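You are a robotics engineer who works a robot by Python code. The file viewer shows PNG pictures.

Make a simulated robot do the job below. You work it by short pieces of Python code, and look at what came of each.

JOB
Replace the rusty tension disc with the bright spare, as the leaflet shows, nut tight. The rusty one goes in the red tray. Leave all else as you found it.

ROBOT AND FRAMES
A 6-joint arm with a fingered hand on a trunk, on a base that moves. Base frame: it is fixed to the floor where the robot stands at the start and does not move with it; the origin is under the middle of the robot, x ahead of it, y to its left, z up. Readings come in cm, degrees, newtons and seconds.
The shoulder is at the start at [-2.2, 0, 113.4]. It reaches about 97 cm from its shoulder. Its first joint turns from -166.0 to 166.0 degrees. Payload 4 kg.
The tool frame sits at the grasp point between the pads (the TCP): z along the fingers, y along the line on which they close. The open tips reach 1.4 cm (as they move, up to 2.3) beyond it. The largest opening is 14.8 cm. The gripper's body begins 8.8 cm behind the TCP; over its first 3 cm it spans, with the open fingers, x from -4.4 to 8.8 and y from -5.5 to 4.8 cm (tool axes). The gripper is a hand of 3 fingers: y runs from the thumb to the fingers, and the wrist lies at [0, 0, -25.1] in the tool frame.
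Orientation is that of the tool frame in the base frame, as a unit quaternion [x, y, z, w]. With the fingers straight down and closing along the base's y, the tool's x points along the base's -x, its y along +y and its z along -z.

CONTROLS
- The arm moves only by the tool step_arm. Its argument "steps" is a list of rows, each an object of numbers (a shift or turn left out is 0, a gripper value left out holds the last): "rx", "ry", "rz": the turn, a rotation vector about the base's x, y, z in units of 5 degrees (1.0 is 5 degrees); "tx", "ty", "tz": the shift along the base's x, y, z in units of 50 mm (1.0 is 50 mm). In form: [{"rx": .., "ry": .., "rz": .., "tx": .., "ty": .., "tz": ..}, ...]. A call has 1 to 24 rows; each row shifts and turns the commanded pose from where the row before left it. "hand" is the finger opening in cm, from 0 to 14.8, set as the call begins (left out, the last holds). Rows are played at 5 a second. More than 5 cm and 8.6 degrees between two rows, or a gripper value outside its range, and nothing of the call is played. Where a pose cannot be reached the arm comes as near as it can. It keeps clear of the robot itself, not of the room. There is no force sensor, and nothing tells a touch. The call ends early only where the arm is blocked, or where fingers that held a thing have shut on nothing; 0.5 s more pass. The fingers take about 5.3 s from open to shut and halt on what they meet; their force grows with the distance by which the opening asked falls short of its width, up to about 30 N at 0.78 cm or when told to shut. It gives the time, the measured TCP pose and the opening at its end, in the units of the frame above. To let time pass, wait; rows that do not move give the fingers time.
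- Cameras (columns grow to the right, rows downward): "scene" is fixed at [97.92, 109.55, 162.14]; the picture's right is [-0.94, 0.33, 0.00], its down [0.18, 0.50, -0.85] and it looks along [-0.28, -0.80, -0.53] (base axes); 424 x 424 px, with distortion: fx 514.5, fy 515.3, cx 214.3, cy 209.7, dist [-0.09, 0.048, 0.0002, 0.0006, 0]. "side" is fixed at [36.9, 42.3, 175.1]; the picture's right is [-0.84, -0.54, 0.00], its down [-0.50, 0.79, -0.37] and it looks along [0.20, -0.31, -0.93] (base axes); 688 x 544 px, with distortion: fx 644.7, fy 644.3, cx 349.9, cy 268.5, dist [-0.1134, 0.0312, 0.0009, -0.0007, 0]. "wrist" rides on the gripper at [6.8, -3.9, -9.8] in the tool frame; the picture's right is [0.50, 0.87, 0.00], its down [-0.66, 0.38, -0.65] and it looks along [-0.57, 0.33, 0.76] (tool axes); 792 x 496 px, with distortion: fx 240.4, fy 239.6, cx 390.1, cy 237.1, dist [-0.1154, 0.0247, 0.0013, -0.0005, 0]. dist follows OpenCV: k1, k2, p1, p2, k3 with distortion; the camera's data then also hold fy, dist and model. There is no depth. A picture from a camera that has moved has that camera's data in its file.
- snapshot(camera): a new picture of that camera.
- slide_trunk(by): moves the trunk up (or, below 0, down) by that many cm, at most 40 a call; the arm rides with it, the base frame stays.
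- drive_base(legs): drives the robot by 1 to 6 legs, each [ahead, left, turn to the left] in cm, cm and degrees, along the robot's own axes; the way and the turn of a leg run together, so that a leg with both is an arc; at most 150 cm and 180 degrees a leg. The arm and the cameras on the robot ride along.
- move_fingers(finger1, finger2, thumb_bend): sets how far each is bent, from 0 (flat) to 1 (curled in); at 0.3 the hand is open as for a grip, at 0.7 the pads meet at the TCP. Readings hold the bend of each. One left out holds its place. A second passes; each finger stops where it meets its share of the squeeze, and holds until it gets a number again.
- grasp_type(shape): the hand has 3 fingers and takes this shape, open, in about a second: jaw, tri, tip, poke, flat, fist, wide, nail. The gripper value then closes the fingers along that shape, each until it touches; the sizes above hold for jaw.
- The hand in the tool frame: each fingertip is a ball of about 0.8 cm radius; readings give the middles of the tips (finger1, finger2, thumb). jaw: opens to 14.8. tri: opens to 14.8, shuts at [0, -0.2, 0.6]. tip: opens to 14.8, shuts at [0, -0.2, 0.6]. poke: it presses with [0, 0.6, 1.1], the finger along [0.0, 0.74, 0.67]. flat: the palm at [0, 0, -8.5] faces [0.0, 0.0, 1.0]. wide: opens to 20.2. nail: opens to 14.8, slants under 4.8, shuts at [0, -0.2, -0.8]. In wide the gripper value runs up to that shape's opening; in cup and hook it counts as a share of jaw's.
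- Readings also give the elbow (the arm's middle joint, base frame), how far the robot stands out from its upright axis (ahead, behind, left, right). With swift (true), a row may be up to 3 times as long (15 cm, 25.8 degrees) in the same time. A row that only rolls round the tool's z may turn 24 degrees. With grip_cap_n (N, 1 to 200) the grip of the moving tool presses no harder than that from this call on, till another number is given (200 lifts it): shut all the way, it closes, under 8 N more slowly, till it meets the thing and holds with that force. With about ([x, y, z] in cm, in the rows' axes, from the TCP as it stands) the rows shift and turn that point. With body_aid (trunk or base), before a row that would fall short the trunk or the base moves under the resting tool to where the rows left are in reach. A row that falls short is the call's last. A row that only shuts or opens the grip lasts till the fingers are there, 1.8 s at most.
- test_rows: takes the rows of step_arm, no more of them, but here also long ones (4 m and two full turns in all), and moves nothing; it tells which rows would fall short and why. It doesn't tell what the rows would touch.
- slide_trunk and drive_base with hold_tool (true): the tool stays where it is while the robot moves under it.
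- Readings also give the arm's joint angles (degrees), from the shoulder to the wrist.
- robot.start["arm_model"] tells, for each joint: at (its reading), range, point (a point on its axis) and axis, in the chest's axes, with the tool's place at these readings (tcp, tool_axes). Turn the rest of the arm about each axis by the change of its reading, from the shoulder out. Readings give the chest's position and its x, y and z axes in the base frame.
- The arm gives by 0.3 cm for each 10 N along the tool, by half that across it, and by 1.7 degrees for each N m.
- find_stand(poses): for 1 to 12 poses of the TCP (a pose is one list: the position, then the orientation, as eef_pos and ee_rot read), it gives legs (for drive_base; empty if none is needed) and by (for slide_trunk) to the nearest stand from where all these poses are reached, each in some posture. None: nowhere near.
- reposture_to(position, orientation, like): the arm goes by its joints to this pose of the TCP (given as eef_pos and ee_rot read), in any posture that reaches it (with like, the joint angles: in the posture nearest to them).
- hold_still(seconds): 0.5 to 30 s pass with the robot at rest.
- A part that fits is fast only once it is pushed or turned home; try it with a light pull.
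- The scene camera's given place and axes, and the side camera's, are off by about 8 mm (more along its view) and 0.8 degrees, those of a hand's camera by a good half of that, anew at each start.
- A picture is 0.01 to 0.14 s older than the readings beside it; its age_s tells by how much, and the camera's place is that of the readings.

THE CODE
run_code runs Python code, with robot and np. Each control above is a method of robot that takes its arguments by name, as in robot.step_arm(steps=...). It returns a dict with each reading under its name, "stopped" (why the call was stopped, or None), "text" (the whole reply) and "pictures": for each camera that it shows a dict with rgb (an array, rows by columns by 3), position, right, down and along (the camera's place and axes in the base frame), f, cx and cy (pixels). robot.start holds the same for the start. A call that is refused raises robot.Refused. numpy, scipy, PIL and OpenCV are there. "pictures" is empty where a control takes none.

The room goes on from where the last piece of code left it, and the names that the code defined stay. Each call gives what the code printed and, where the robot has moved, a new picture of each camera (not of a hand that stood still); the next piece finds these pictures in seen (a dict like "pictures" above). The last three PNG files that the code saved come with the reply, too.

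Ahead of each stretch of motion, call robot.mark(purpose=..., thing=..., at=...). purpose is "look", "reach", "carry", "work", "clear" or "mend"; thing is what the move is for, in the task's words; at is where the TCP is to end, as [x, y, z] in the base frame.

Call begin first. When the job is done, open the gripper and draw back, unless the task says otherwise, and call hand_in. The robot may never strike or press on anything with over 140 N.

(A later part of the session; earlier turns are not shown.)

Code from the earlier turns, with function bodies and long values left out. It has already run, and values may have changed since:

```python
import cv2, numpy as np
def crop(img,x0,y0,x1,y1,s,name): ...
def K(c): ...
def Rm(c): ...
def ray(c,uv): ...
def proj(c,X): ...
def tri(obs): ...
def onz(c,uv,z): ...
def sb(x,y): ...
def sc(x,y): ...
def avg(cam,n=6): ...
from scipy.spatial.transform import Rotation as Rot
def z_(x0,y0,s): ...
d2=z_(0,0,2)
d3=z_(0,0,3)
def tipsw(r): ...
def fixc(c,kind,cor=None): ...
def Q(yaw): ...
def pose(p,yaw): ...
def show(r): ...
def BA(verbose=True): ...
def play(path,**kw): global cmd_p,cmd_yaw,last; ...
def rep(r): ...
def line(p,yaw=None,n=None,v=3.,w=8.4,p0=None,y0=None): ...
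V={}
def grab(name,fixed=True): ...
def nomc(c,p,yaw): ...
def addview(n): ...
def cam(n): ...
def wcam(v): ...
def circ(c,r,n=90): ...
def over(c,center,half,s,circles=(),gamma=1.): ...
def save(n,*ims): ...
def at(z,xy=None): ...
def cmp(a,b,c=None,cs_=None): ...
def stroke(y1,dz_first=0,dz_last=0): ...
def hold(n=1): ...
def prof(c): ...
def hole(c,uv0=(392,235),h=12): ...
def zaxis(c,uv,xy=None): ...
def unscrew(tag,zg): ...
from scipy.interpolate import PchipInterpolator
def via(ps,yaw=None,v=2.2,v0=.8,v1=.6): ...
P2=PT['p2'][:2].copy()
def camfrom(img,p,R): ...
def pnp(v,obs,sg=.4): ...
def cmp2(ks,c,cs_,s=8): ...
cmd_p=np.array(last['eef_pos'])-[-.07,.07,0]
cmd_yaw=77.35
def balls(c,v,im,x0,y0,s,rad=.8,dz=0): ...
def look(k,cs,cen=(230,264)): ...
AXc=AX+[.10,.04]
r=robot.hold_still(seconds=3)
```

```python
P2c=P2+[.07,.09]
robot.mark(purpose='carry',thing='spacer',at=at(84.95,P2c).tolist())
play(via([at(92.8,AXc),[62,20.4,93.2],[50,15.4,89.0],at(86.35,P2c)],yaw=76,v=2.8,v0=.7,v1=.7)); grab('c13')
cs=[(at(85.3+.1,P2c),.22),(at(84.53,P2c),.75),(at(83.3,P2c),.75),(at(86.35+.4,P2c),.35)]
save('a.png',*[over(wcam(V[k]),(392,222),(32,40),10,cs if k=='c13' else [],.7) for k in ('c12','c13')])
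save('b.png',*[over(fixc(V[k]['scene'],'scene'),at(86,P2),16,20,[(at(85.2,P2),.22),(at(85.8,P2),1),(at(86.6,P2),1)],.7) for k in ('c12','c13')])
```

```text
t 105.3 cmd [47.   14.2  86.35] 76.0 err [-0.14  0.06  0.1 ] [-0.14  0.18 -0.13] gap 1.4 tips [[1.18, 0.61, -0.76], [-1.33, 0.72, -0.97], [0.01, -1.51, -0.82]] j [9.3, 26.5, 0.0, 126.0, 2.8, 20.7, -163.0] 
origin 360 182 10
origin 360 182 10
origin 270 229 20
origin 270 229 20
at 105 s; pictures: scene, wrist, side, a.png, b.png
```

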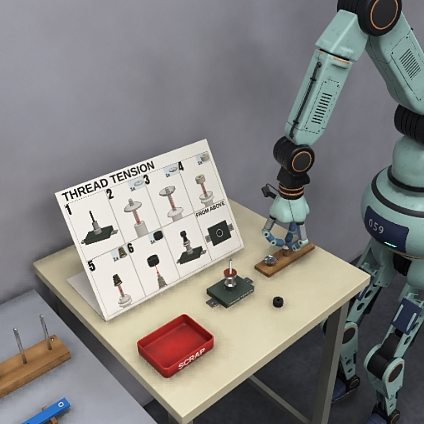

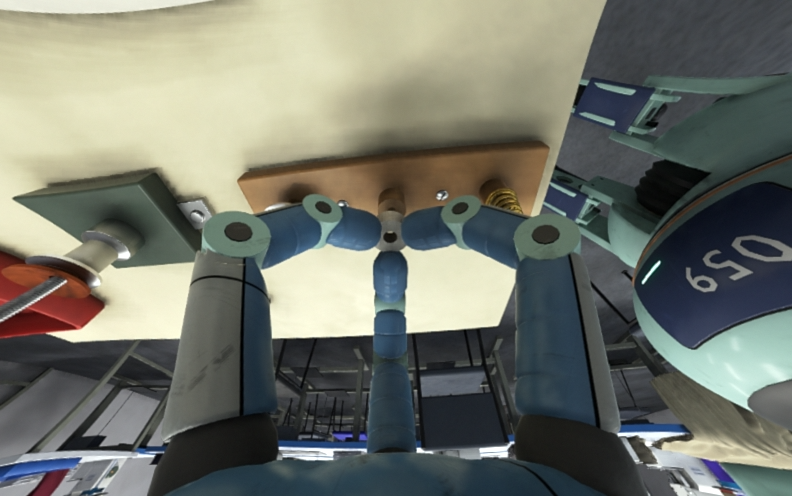

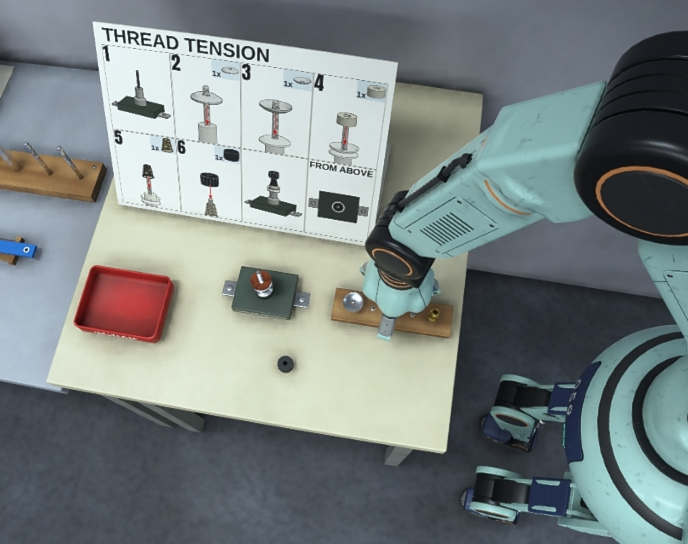

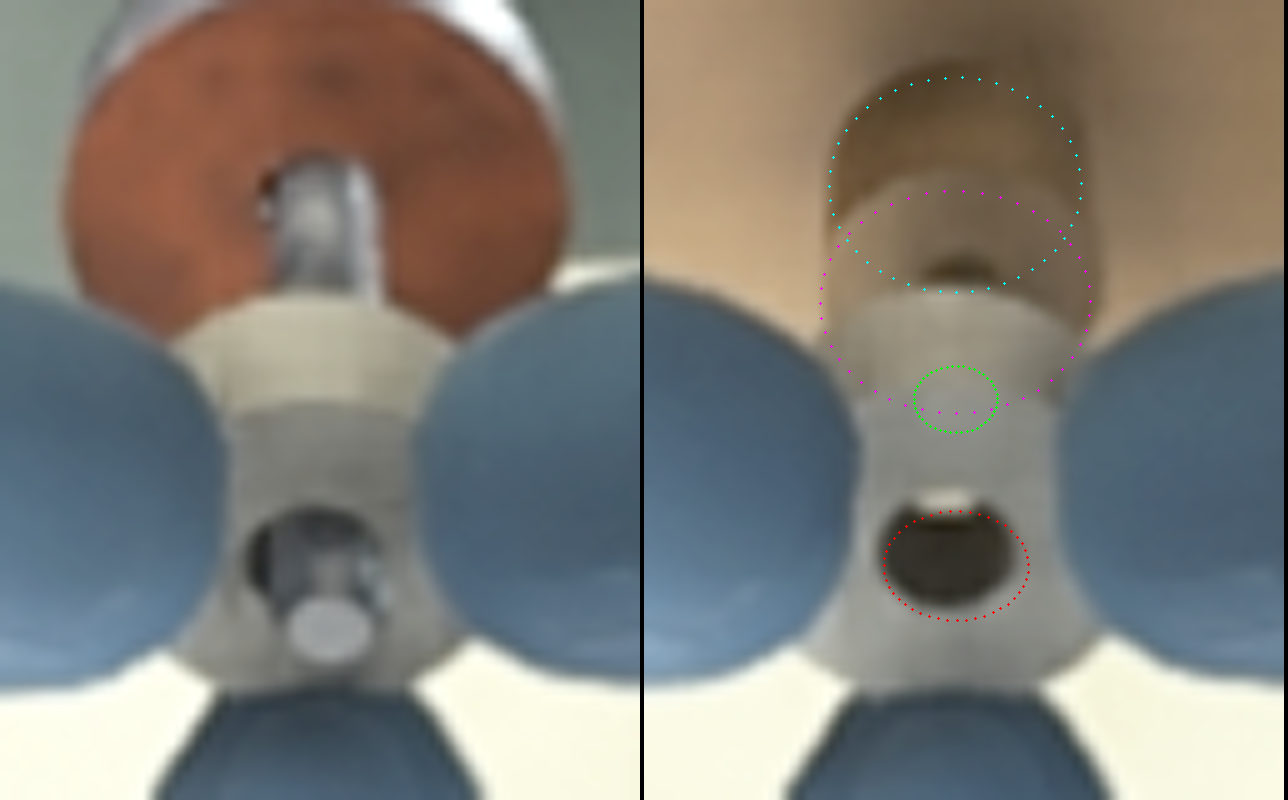

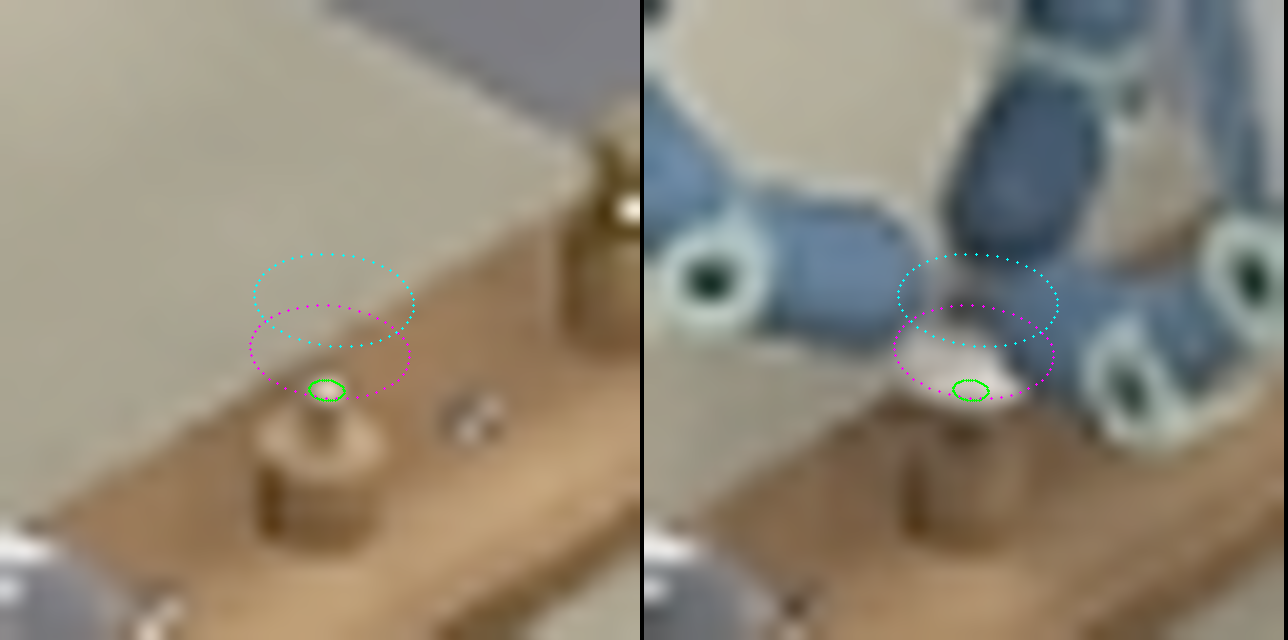

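```python
P2c=P2c+[-.085,-.025]
robot.mark(purpose='carry',thing='spacer',at=at(84.9,P2c).tolist())
play([(at(86.05,P2c),78)]+line(at(84.92,P2c),yaw=80,n=3,p0=at(86.05,P2c),y0=78)); grab('c14')
save('a.png',*[over(wcam(V[k]),(392,222),(32,40),10,[],.7) for k in ('c13','c14')])
save('b.png',*[over(fixc(V[k]['scene'],'scene'),at(86,P2),26,12,[],.7) for k in ('c13','c14')])
```

```text
t 106.5 cmd [46.91 14.18 84.92] 80.0 err [-0.12  0.03  0.11] [ 0.25  0.06 -0.14] gap 1.44 tips [[1.18, 0.61, -0.76], [-1.27, 0.72, -0.8], [0.01, -1.51, -0.82]] j [9.5, 28.5, 0.0, 126.0, 4.4, 18.6, -168.9] 
origin 360 182 10
origin 360 182 10
origin 260 219 12
origin 260 219 12
at 106 s; pictures: scene, wrist, side, a.png, b.png
```

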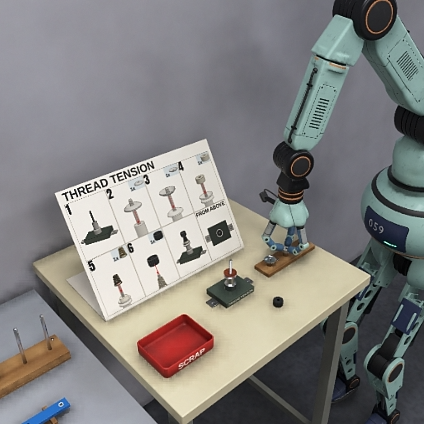

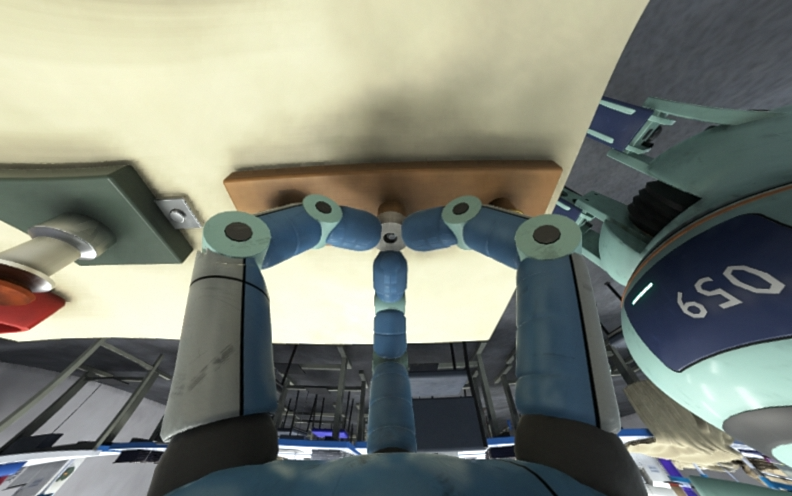

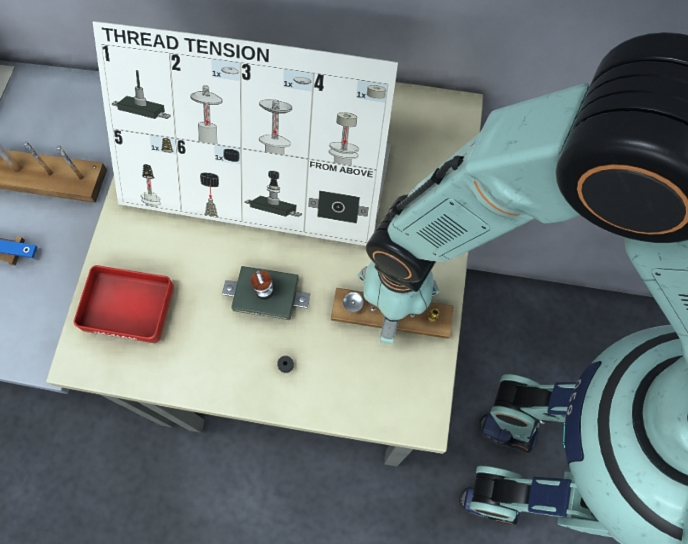

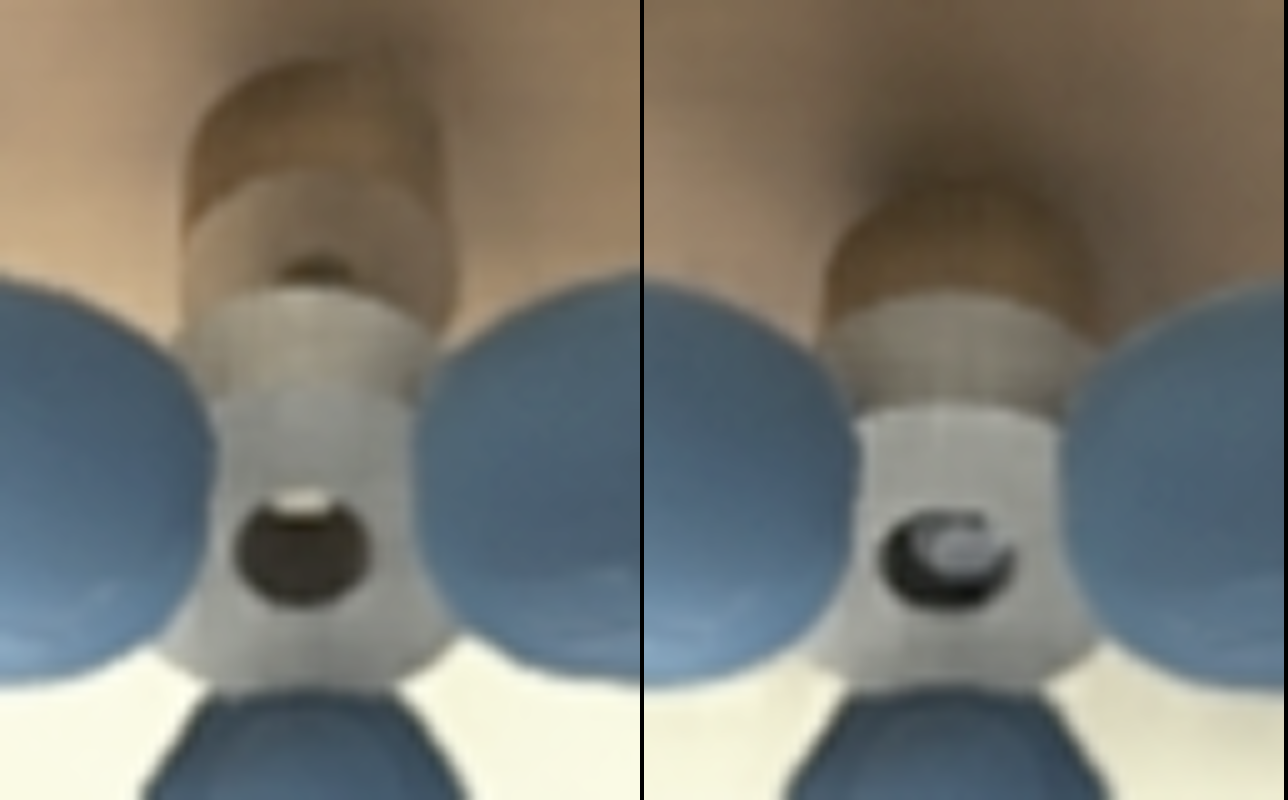

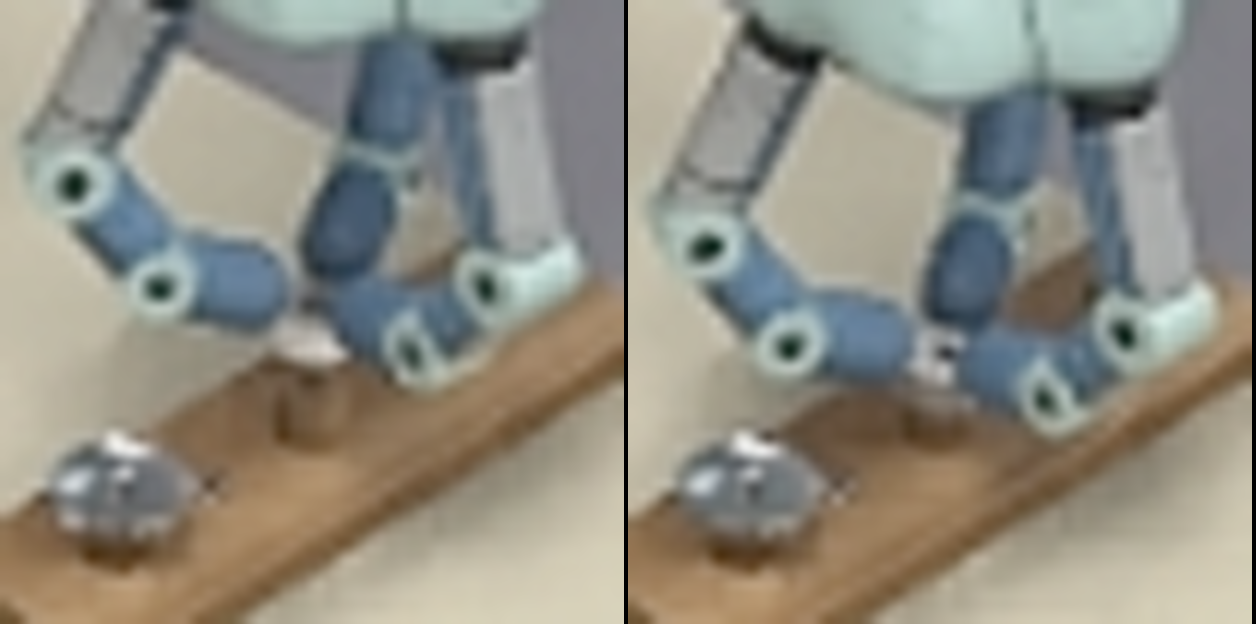

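```python
robot.mark(purpose='clear',thing='spacer',at=[51,15.9,92.5])
play(hold(),hand=2.7); grab('c15')
play(via([at(87.5,P2c),[51,15.9,92.5]],yaw=79,v=2.6,v1=1.5)); grab('c16')
robot.mark(purpose='reach',thing='rusty tension disc',at=at(88.8,AXc).tolist())
r=robot.grasp_type(shape='jaw'); rep(r)
def vian(ps,n,yaw=None):
    ps=np.vstack([cmd_p]+[np.array(p,float) for p in ps]); s=np.r_[0,np.cumsum(np.linalg.norm(np.diff(ps,axis=0),axis=1))]
    f=PchipInterpolator(s,ps); yaw=cmd_yaw if yaw is None else yaw
    return [(f(a*s[-1]),cmd_yaw+(yaw-cmd_yaw)*a) for a in np.arange(1,n+1)/n]
play(vian([[56,18,94.8],[63.8,21.2,94.8],at(92.5,AXc)],19,yaw=78)+line(at(88.85,AXc),78,n=5,p0=at(92.5,AXc),y0=78),hand=4.0); grab('d1')
cs=[(at(91.6),.25),(at(88.2),1.5),(at(87.3),1.5)]
look('d1',cs,(230,268))
save('b.png',over(wcam(V['c14']),(50,280),(50,50),7,[],.7),over(wcam(V['c13']),(50,270),(50,50),7,[],.7))
save('c.png',over(wcam(V['c16']),(340,190),(170,60),4,[],.8))
```

```text
t 107.6 cmd [46.91 14.18 84.92] 80.0 err [-0.16  0.12  0.01] [ 0.32 -0.03 -0.14] gap 2.7 tips [[1.96, 1.09, -0.93], [-1.91, 1.02, -0.92], [0.03, -2.07, -0.91]] j [9.6, 28.6, 0.0, 126.1, 4.6, 18.4, -169.1] 
t 109.1 cmd [51.  15.9 92.5] 79.0 err [-0.01  0.08 -0.09] [-0.25 -0.06 -0.2 ] gap 2.75 tips [[1.96, 1.09, -0.93], [-1.83, 1.08, -0.86], [0.03, -2.07, -0.91]] j [7.7, 22.0, 0.0, 117.4, 1.3, 33.6, -163.0] 
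t 110.0 cmd [51.  15.9 92.5] 79.0 err [-0.06  0.07 -0.12] [-0.18 -0.15 -0.2 ] gap 14.46 tips [[6.95, 3.98, 0.57], [-7.0, 4.07, 0.55], [0.01, -8.11, 0.72]] j [7.8, 22.0, 0.0, 117.5, 1.3, 33.5, -163.1] 
t 115.3 cmd [64.96 21.67 88.85] 78.0 err [-0.1   0.08 -0.05] [ 0.09  0.07 -0.18] gap 3.9 tips [[2.37, 1.37, 0.61], [-2.42, 1.4, 0.69], [0.04, -2.75, 0.64]] j [3.8, 42.1, 0.0, 84.5, 0.9, 46.4, -157.6] 
origin 326 165 5
origin 202 240 12
origin 0 230 7
origin 0 220 7
origin 170 130 4
at 115 s; pictures: scene, wrist, side, a.png, b.png, c.png
```

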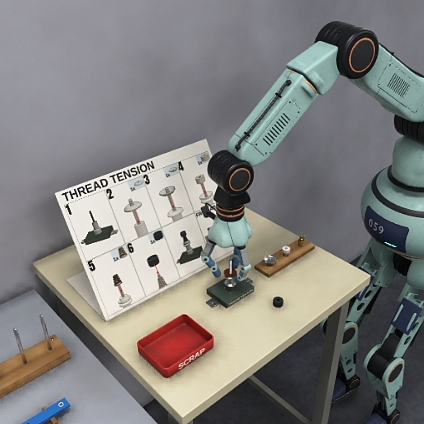

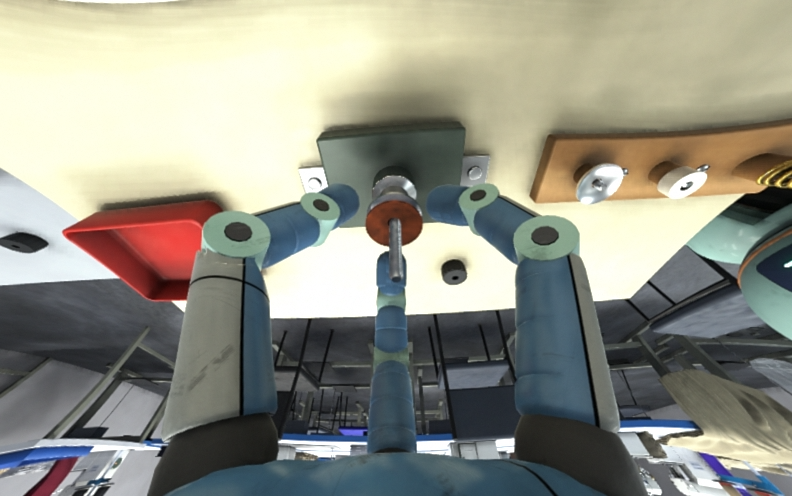

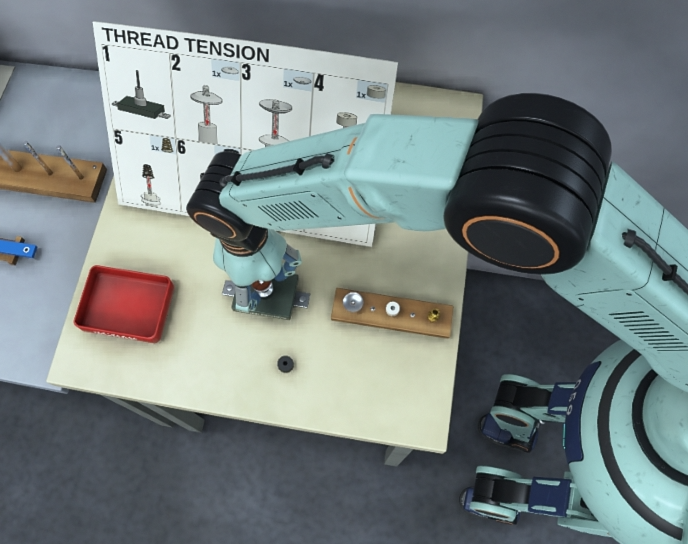

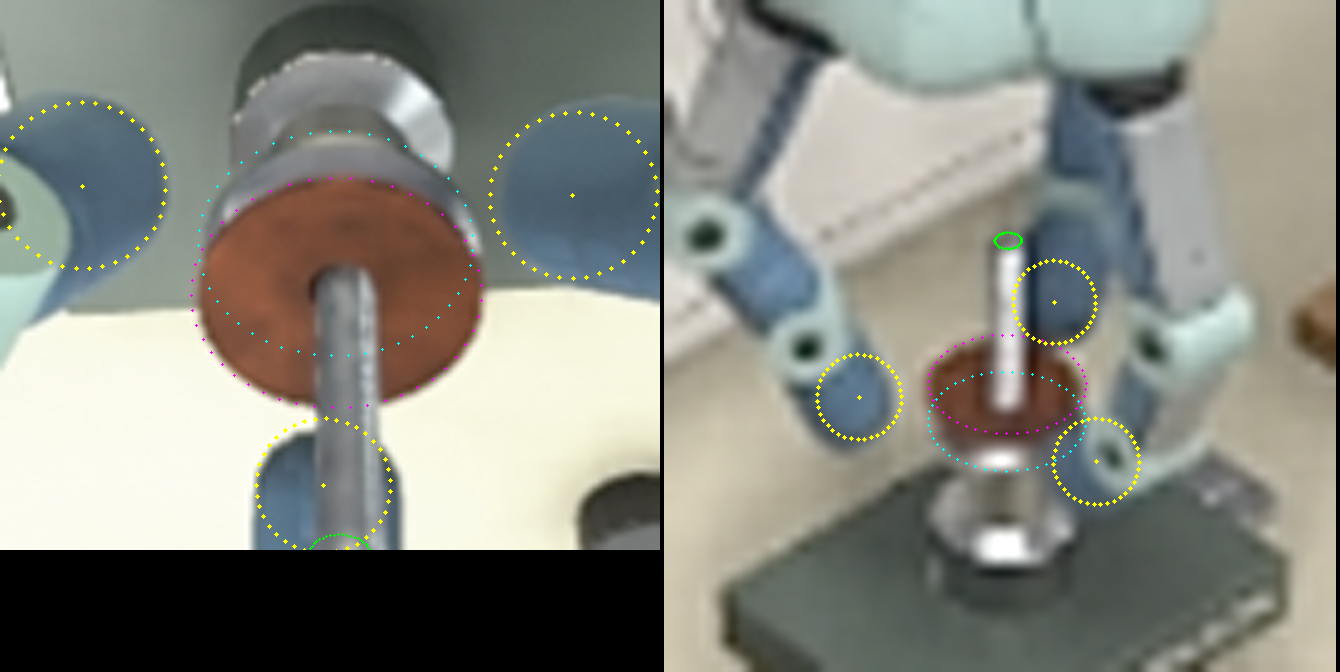

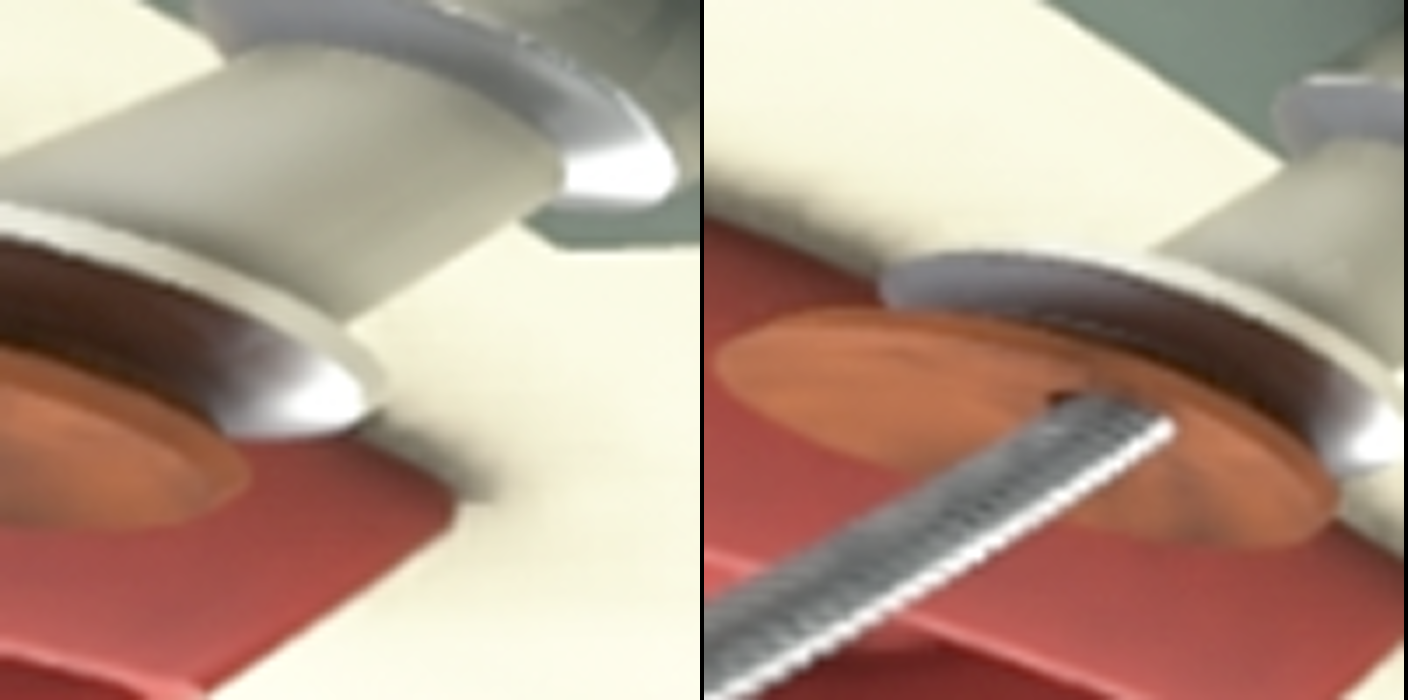

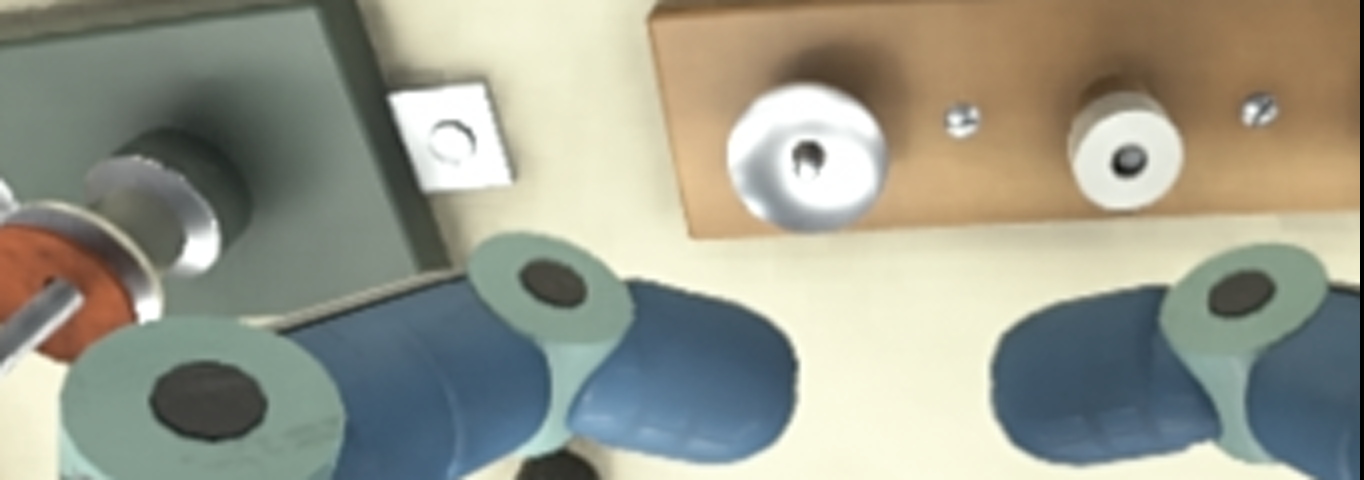

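```python
AXd=AXc+[-.1,-.03]
robot.mark(purpose='reach',thing='rusty tension disc',at=at(88.76,AXd).tolist())
play(line(at(88.76,AXd),n=1)+[(at(88.76,AXd),78)]*4,hand=0,grip_cap_n=5); grab('d2')
save('a.png',*[over(wcam(V[k]),(392,225),(55,50),6,cs,.7) for k in ('d1','d2')])
save('b.png',*[over(fixc(V[k]['scene'],'scene'),at(88.5),20,16,[],.7) for k in ('d1','d2')])
```

```text
t 116.4 cmd [64.86 21.64 88.76] 78 err [ 0.01  0.1  -0.1 ] [ 0.09  0.07 -0.18] gap 2.56 tips [[1.7, 0.99, 0.64], [-1.91, 1.02, 0.49], [0.08, -1.86, 0.58]] j [3.9, 42.1, 0.0, 84.8, 0.9, 46.1, -157.6] 
origin 337 175 6
origin 337 175 6
origin 210 250 16
origin 210 250 16
at 116 s; pictures: scene, wrist, side, a.png, b.png
```

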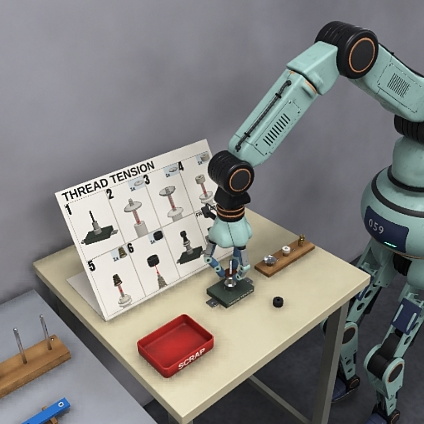

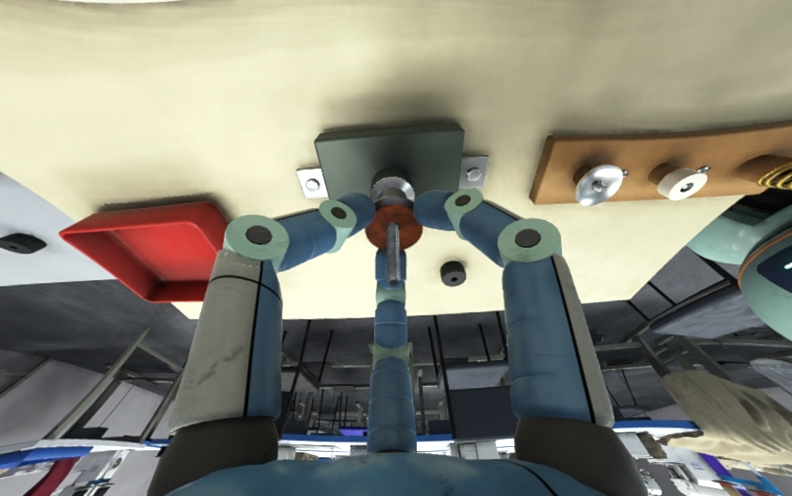

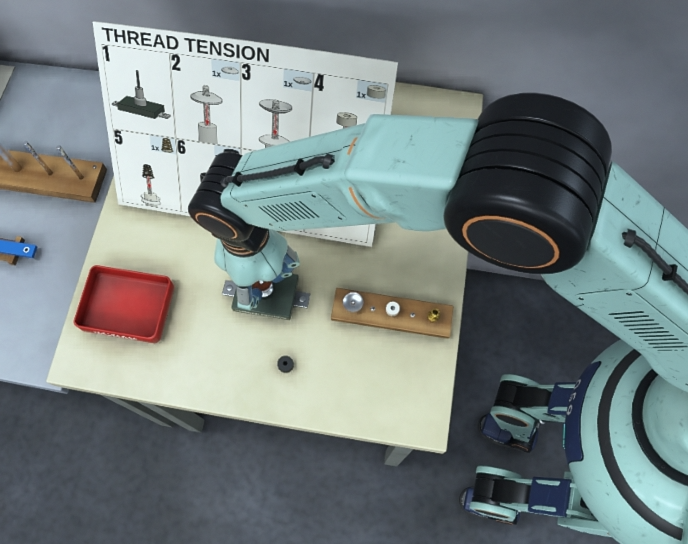

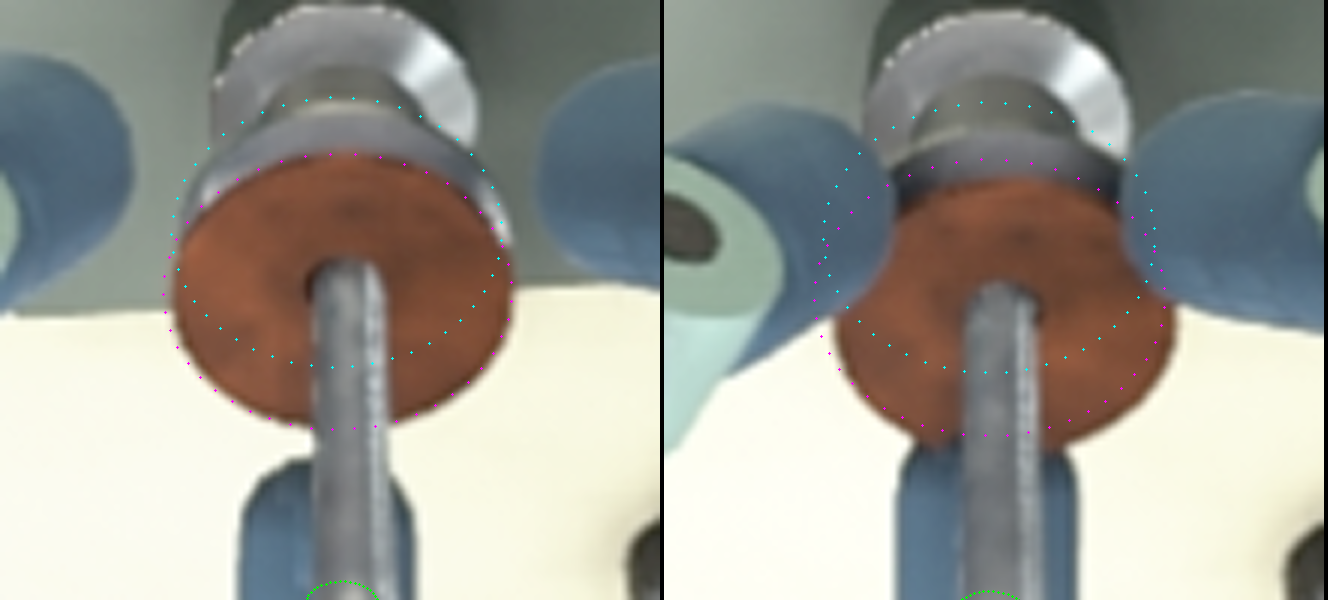

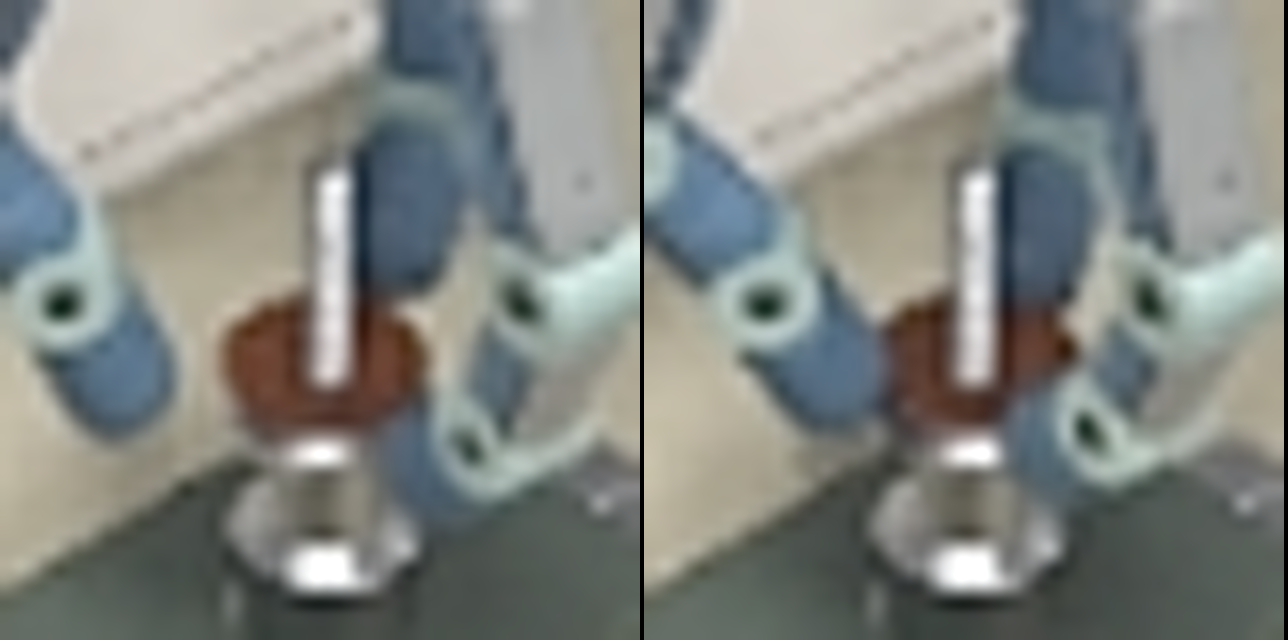

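```python
robot.mark(purpose='carry',thing='rusty tension disc',at=[81,34,84])
play(line(at(92.0,AXd),n=6)); grab('d3')
save('a.png',*[over(wcam(V[k]),(392,215),(55,55),6,[],.7) for k in ('d2','d3')])
save('b.png',*[over(fixc(V[k]['scene'],'scene'),at(89.5),20,16,[],.7) for k in ('d2','d3')])
sd_=fixc(V['d3']['side'],'side'); sc_=fixc(V['d3']['scene'],'scene')
U=np.array([np.cos(np.radians(22.8)),np.sin(np.radians(22.8))]);Vv=np.array([-U[1],U[0]])
for a,b in [((186,530),(410,1027)),((349,553),(554,938)),((318,677),(645,1009)),((146,648),(497,1112))]:
    X=tri([(sd_,d2(*a)),(sc_,d3(*b))])[0]; print(X,X[:2]@U,X[:2]@Vv)
def rows_to(path,p0,R0):
    rows=[]
    for p,R in path:
        d=(np.array(p)-p0)/5; w=(R*R0.inv()).as_rotvec(degrees=True)/5
        rows.append(dict(zip(['tx','ty','tz','rx','ry','rz'],map(float,np.r_[d,w])))); p0=np.array(p,float);R0=R
    return rows
for tilt in (12,16,20,24):
    Rt=Rot.from_rotvec(-tilt*np.r_[Vv,0],degrees=True)*Q(53)
    print(tilt,Rt.apply([0,0,1]),robot.test_rows(steps=rows_to([([81.2,34.2,89],Rt),([81.4,34.3,84.3],Rt)],cmd_p,Q(cmd_yaw)))['text'])
```

```text
t 118.0 cmd [64.86 21.64 92.  ] 78.0 err [ 0.05  0.02 -0.03] [ 0.16 -0.02 -0.18] gap 2.56 tips [[1.86, 1.04, 0.51], [-1.88, 1.08, 0.45], [0.08, -1.86, 0.58]] j [4.0, 38.9, 0.0, 84.5, 0.9, 49.5, -157.7] 
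origin 337 160 6
origin 337 160 6
origin 210 246 16
origin 210 246 16
[89.29 32.69 84.93] 94.98225970002146 -4.471076874069859
[77.54 27.32 84.62] 82.06793750882116 -4.863167075428175
[73.62 36.2  84.58] 81.89447651314194 4.846086188846904
[85.67 41.62 84.89] 95.10314900128287 5.173141313731248
12 [ 0.19  0.08 -0.98] every row is in reach
fingertips at the last pose, as now bent (base frame): [[79.6, 33.6, 83.3], [81.7, 36.5, 84.0], [83.0, 33.2, 83.8]]
16 [ 0.25  0.11 -0.96] every row is in reach
fingertips at the last pose, as now bent (base frame): [[79.7, 33.6, 83.2], [81.7, 36.5, 84.1], [83.0, 33.2, 83.9]]
20 [ 0.32  0.13 -0.94] every row is in reach
fingertips at the last pose, as now bent (base frame): [[79.8, 33.6, 83.1], [81.7, 36.6, 84.1], [83.0, 33.2, 84.0]]
24 [ 0.37  0.16 -0.91] every row is in reach
fingertips at the last pose, as now bent (base frame): [[79.8, 33.6, 82.9], [81.7, 36.6, 84.2], [83.0, 33.2, 84.1]]
at 118 s; pictures: scene, wrist, side, a.png, b.png
```

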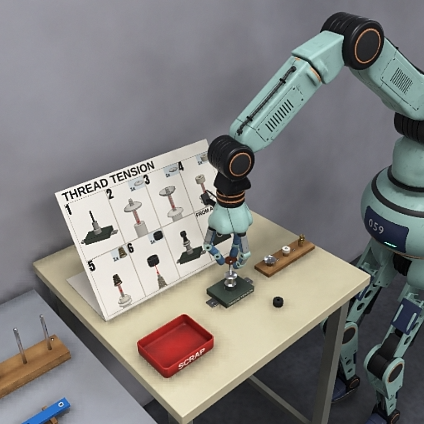

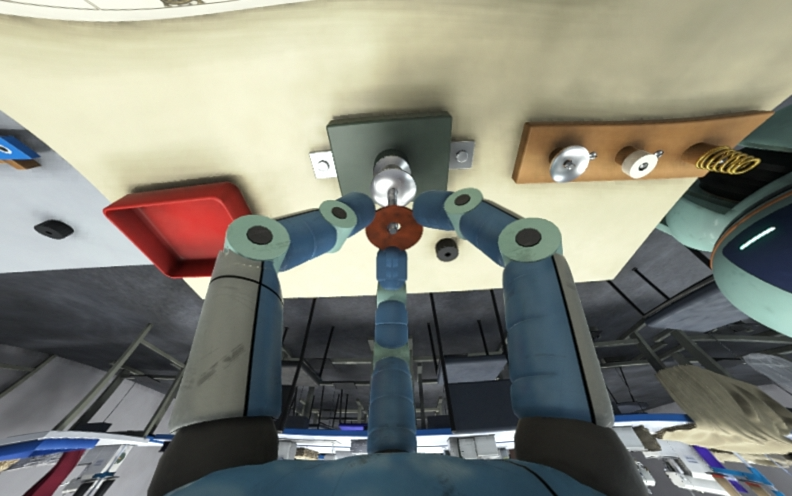

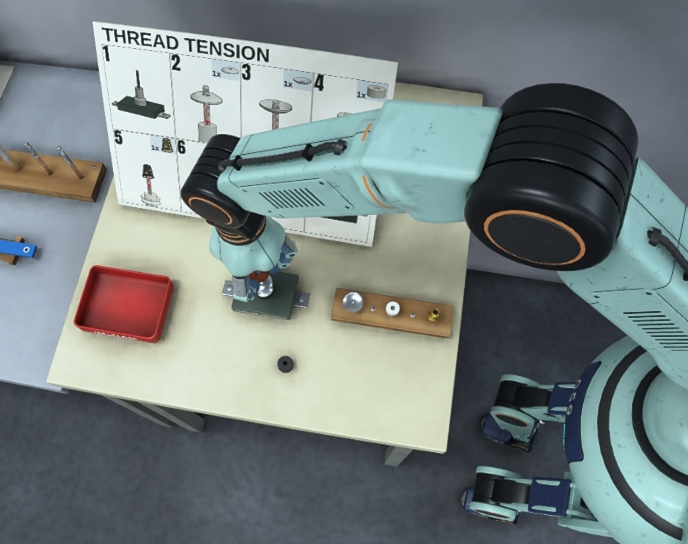

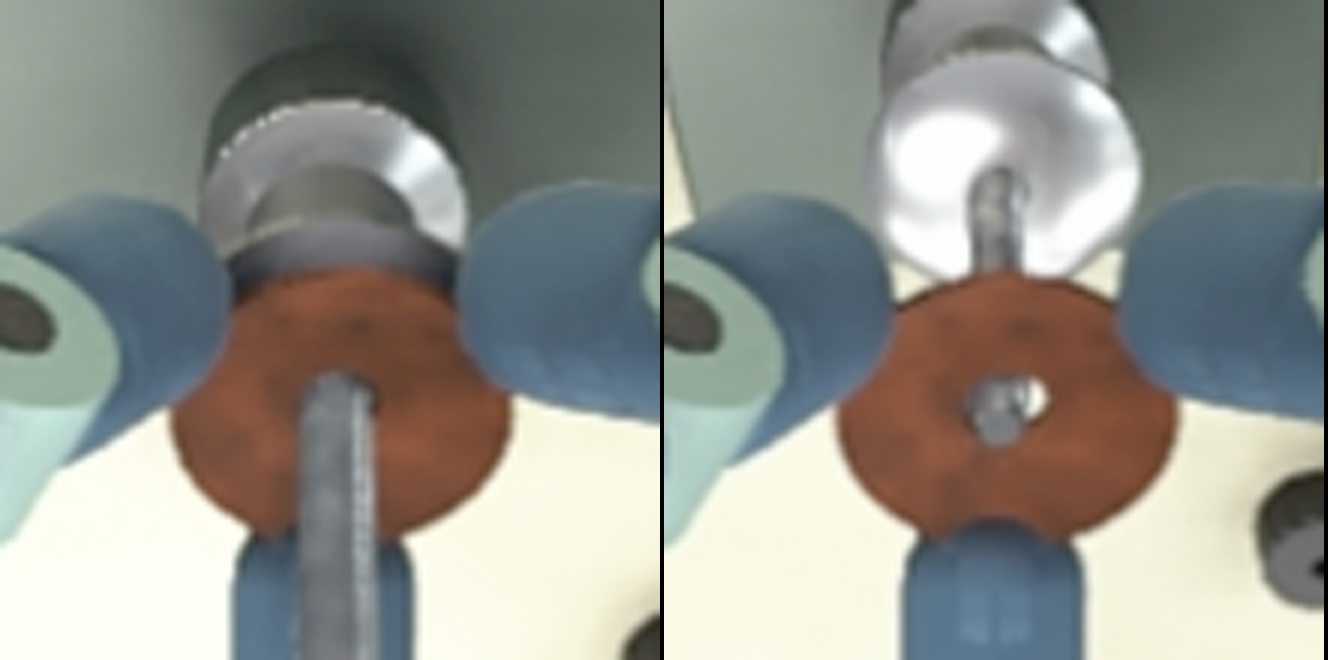

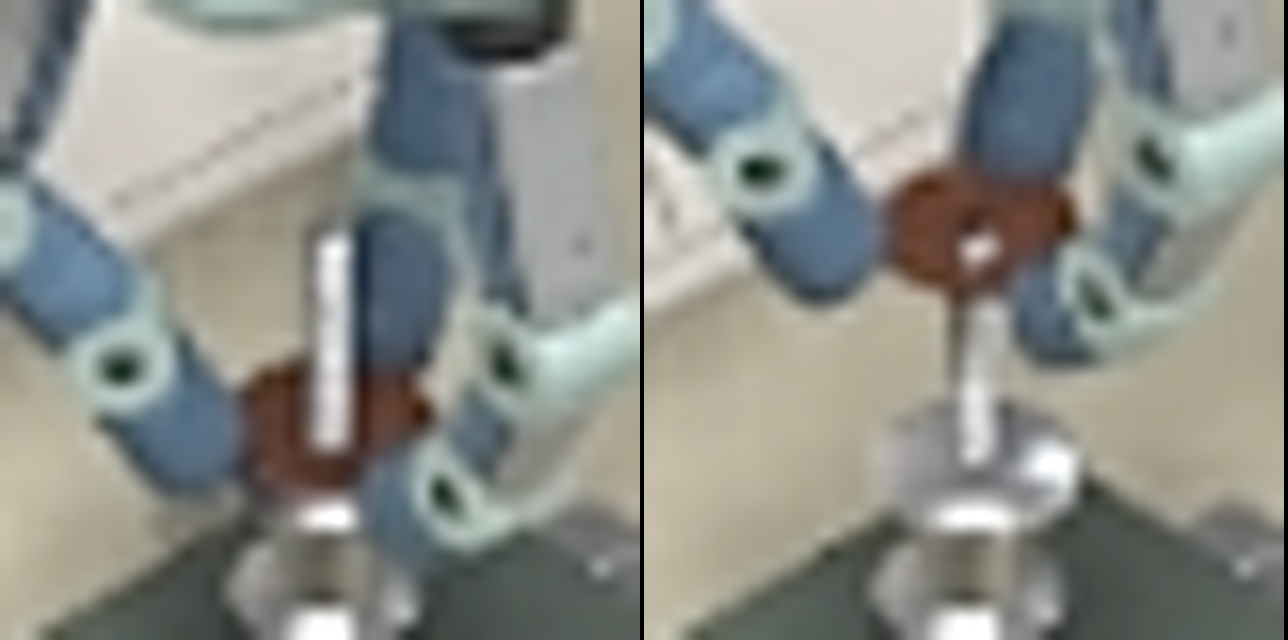

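```python
TR=np.array([82.0,34.6,84.5]); TILT=16
def tiltR(a,yaw): return Rot.from_rotvec(-a*np.r_[Vv,0],degrees=True)*Q(yaw)
pth=via([at(93.7,AXd),[67.5,23.6,94.2],[79.5,33,90],TR],v=2.4,v0=.6,v1=.6)
def frac(p): return float(np.clip(((np.array(p[:2])-AXd)@U)/((TR[:2]-AXd)@U-2),0,1))
full=[(p,tiltR(TILT*frac(p),78-25*frac(p))) for p,_ in pth]
rows=rows_to(full,cmd_p,Q(cmd_yaw)); t=robot.test_rows(steps=rows)['text']; print(len(rows),t)
if t.startswith('every'):
    robot.mark(purpose='carry',thing='rusty tension disc',at=TR.tolist())
    r=robot.step_arm(steps=rows); last=r; cmd_p=TR.copy(); cmd_yaw=53; cmd_R=full[-1][1]; rep(r); grab('d4')
    save('b.png',over(fixc(V['d4']['scene'],'scene'),TR,50,7,[],.8),over(fixc(V['d4']['side'],'side'),TR,60,6,[],.8))
```

```text
16 every row is in reach
fingertips at the last pose, as now bent (base frame): [[80.3, 33.9, 83.4], [82.3, 36.8, 84.2], [83.6, 33.5, 84.1]]
t 121.6 cmd [82.  34.6 84.5] 53 err [-0.12 -0.03 -0.1 ] [  6.21 -14.76   0.03] gap 2.62 tips [[1.82, 1.07, 0.53], [-1.88, 1.08, 0.45], [-0.04, -1.86, 0.53]] j [-2.7, 71.4, 0.0, 32.2, 1.4, 53.4, -126.4] 
origin 123 291 7
origin 61 239 6
at 122 s; pictures: scene, wrist, side, b.png
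```

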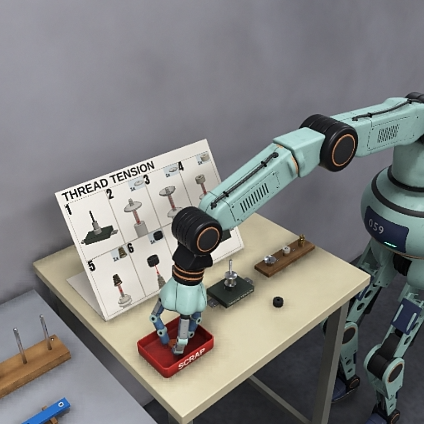

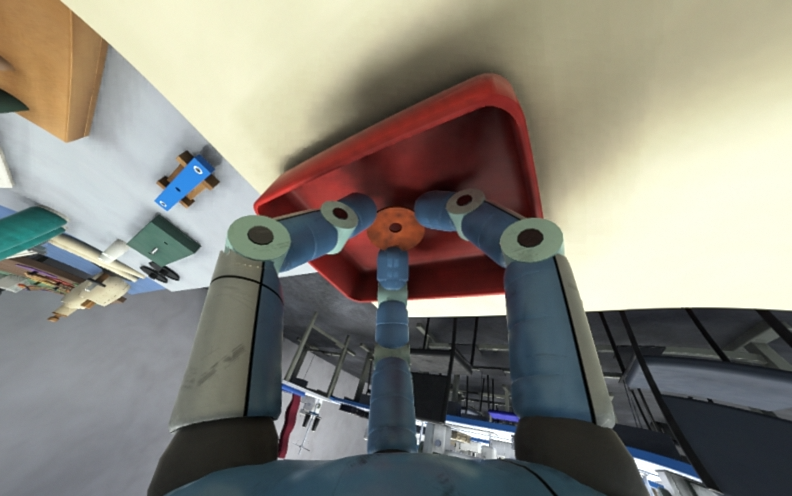

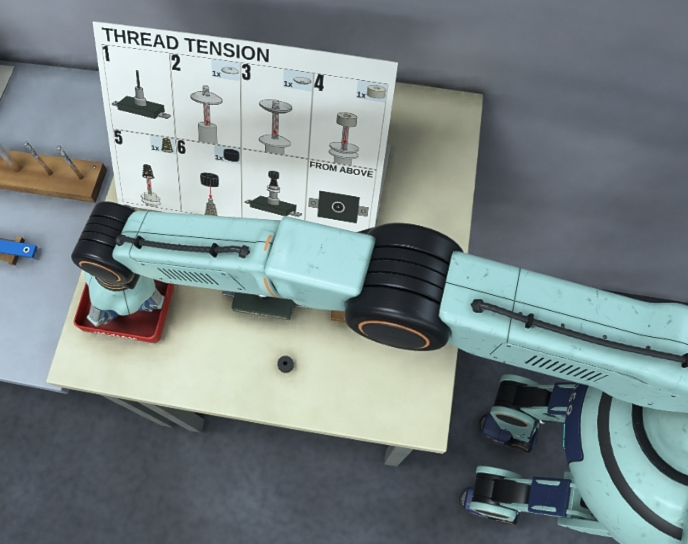

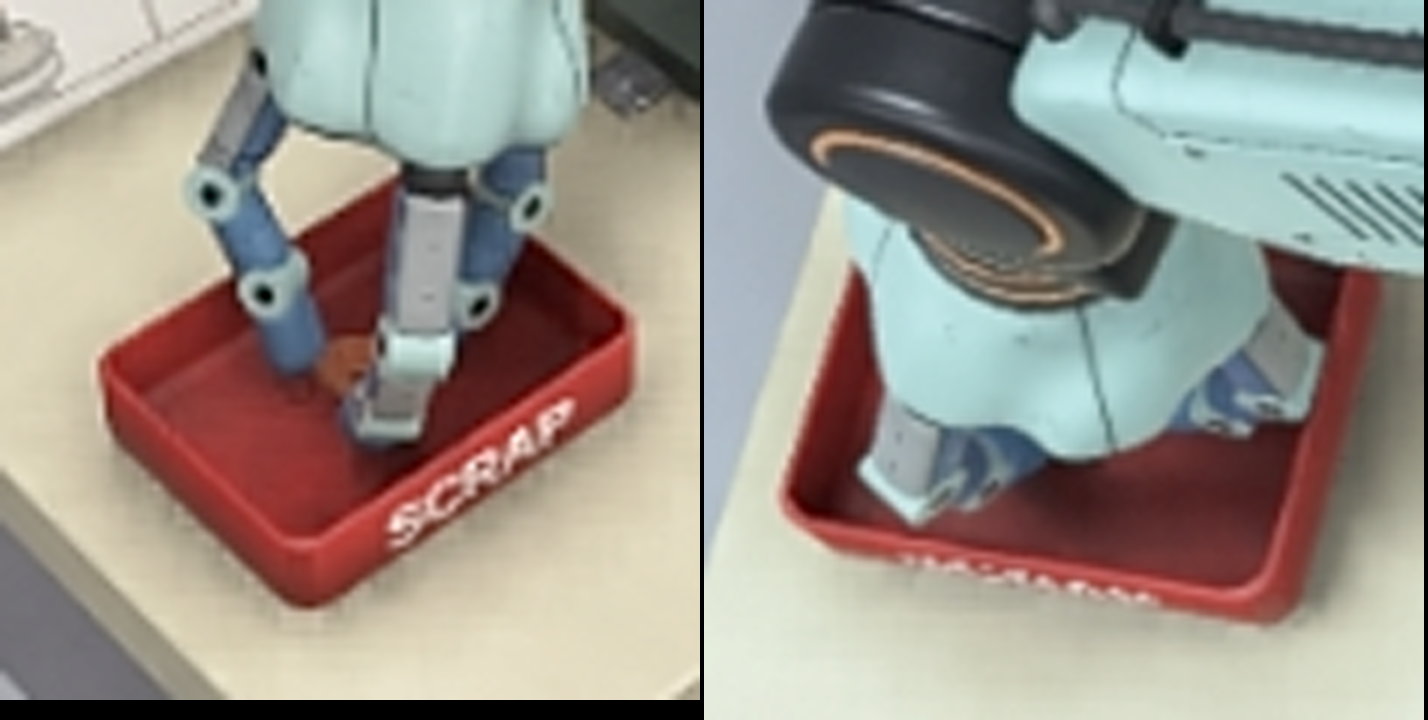

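```python
robot.mark(purpose='clear',thing='rusty tension disc',at=[80.7,34,89])
play(hold(),hand=3.9); grab('d5')
P1c=np.array([52.45,16.55])
robot.mark(purpose='reach',thing='bright spare',at=at(85.52,P1c).tolist())
pth=via([[80.7,34,89],[70,26,95.5],[60,20,95],at(90,P1c+[.7,.3]),at(86.9,P1c)],v=3.2,v0=1.0,v1=.7)
fr=lambda p: float(np.clip(((np.array(p[:2])-AXd)@U)/((TR[:2]-AXd)@U-1),0,1))
full=[(p,tiltR(TILT*fr(p),78-25*fr(p))) for p,_ in pth]
r=robot.step_arm(steps=rows_to(full,cmd_p,cmd_R)); last=r; cmd_p=at(86.9,P1c); cmd_yaw=78; rep(r); grab('e1')
cs=[(at(84.92,P1c),1.5),(at(84.55,P1c),.35),(at(85.3,P1c),.2)]
look('e1',cs,(270,255))
save('b.png',over(fixc(V['e1']['scene'],'scene'),TR,50,7,[],.8),over(fixc(V['e1']['side'],'side'),TR,60,6,[],.8))
```

```text
t 122.8 cmd [82.  34.6 84.5] 53 err [-0.1  -0.11 -0.02] [  6.21 -14.76   0.03] gap 4.05 tips [[2.43, 1.36, 0.48], [-2.36, 1.34, 0.58], [0.05, -2.67, 0.59]] j [-2.7, 71.3, 0.0, 32.2, 1.4, 53.4, -126.4] 
t 126.8 cmd [52.45 16.55 86.9 ] 78 err [ 0.    0.05 -0.16] [-0.02 -0.16 -0.02] gap 3.92 tips [[2.4, 1.36, 0.61], [-2.36, 1.34, 0.58], [0.05, -2.67, 0.59]] j [7.3, 30.5, 0.0, 114.9, 2.1, 27.5, -162.4] 
origin 326 165 5
origin 242 227 12
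origin 123 291 7
origin 61 239 6
at 127 s; pictures: scene, wrist, side, a.png, b.png
```

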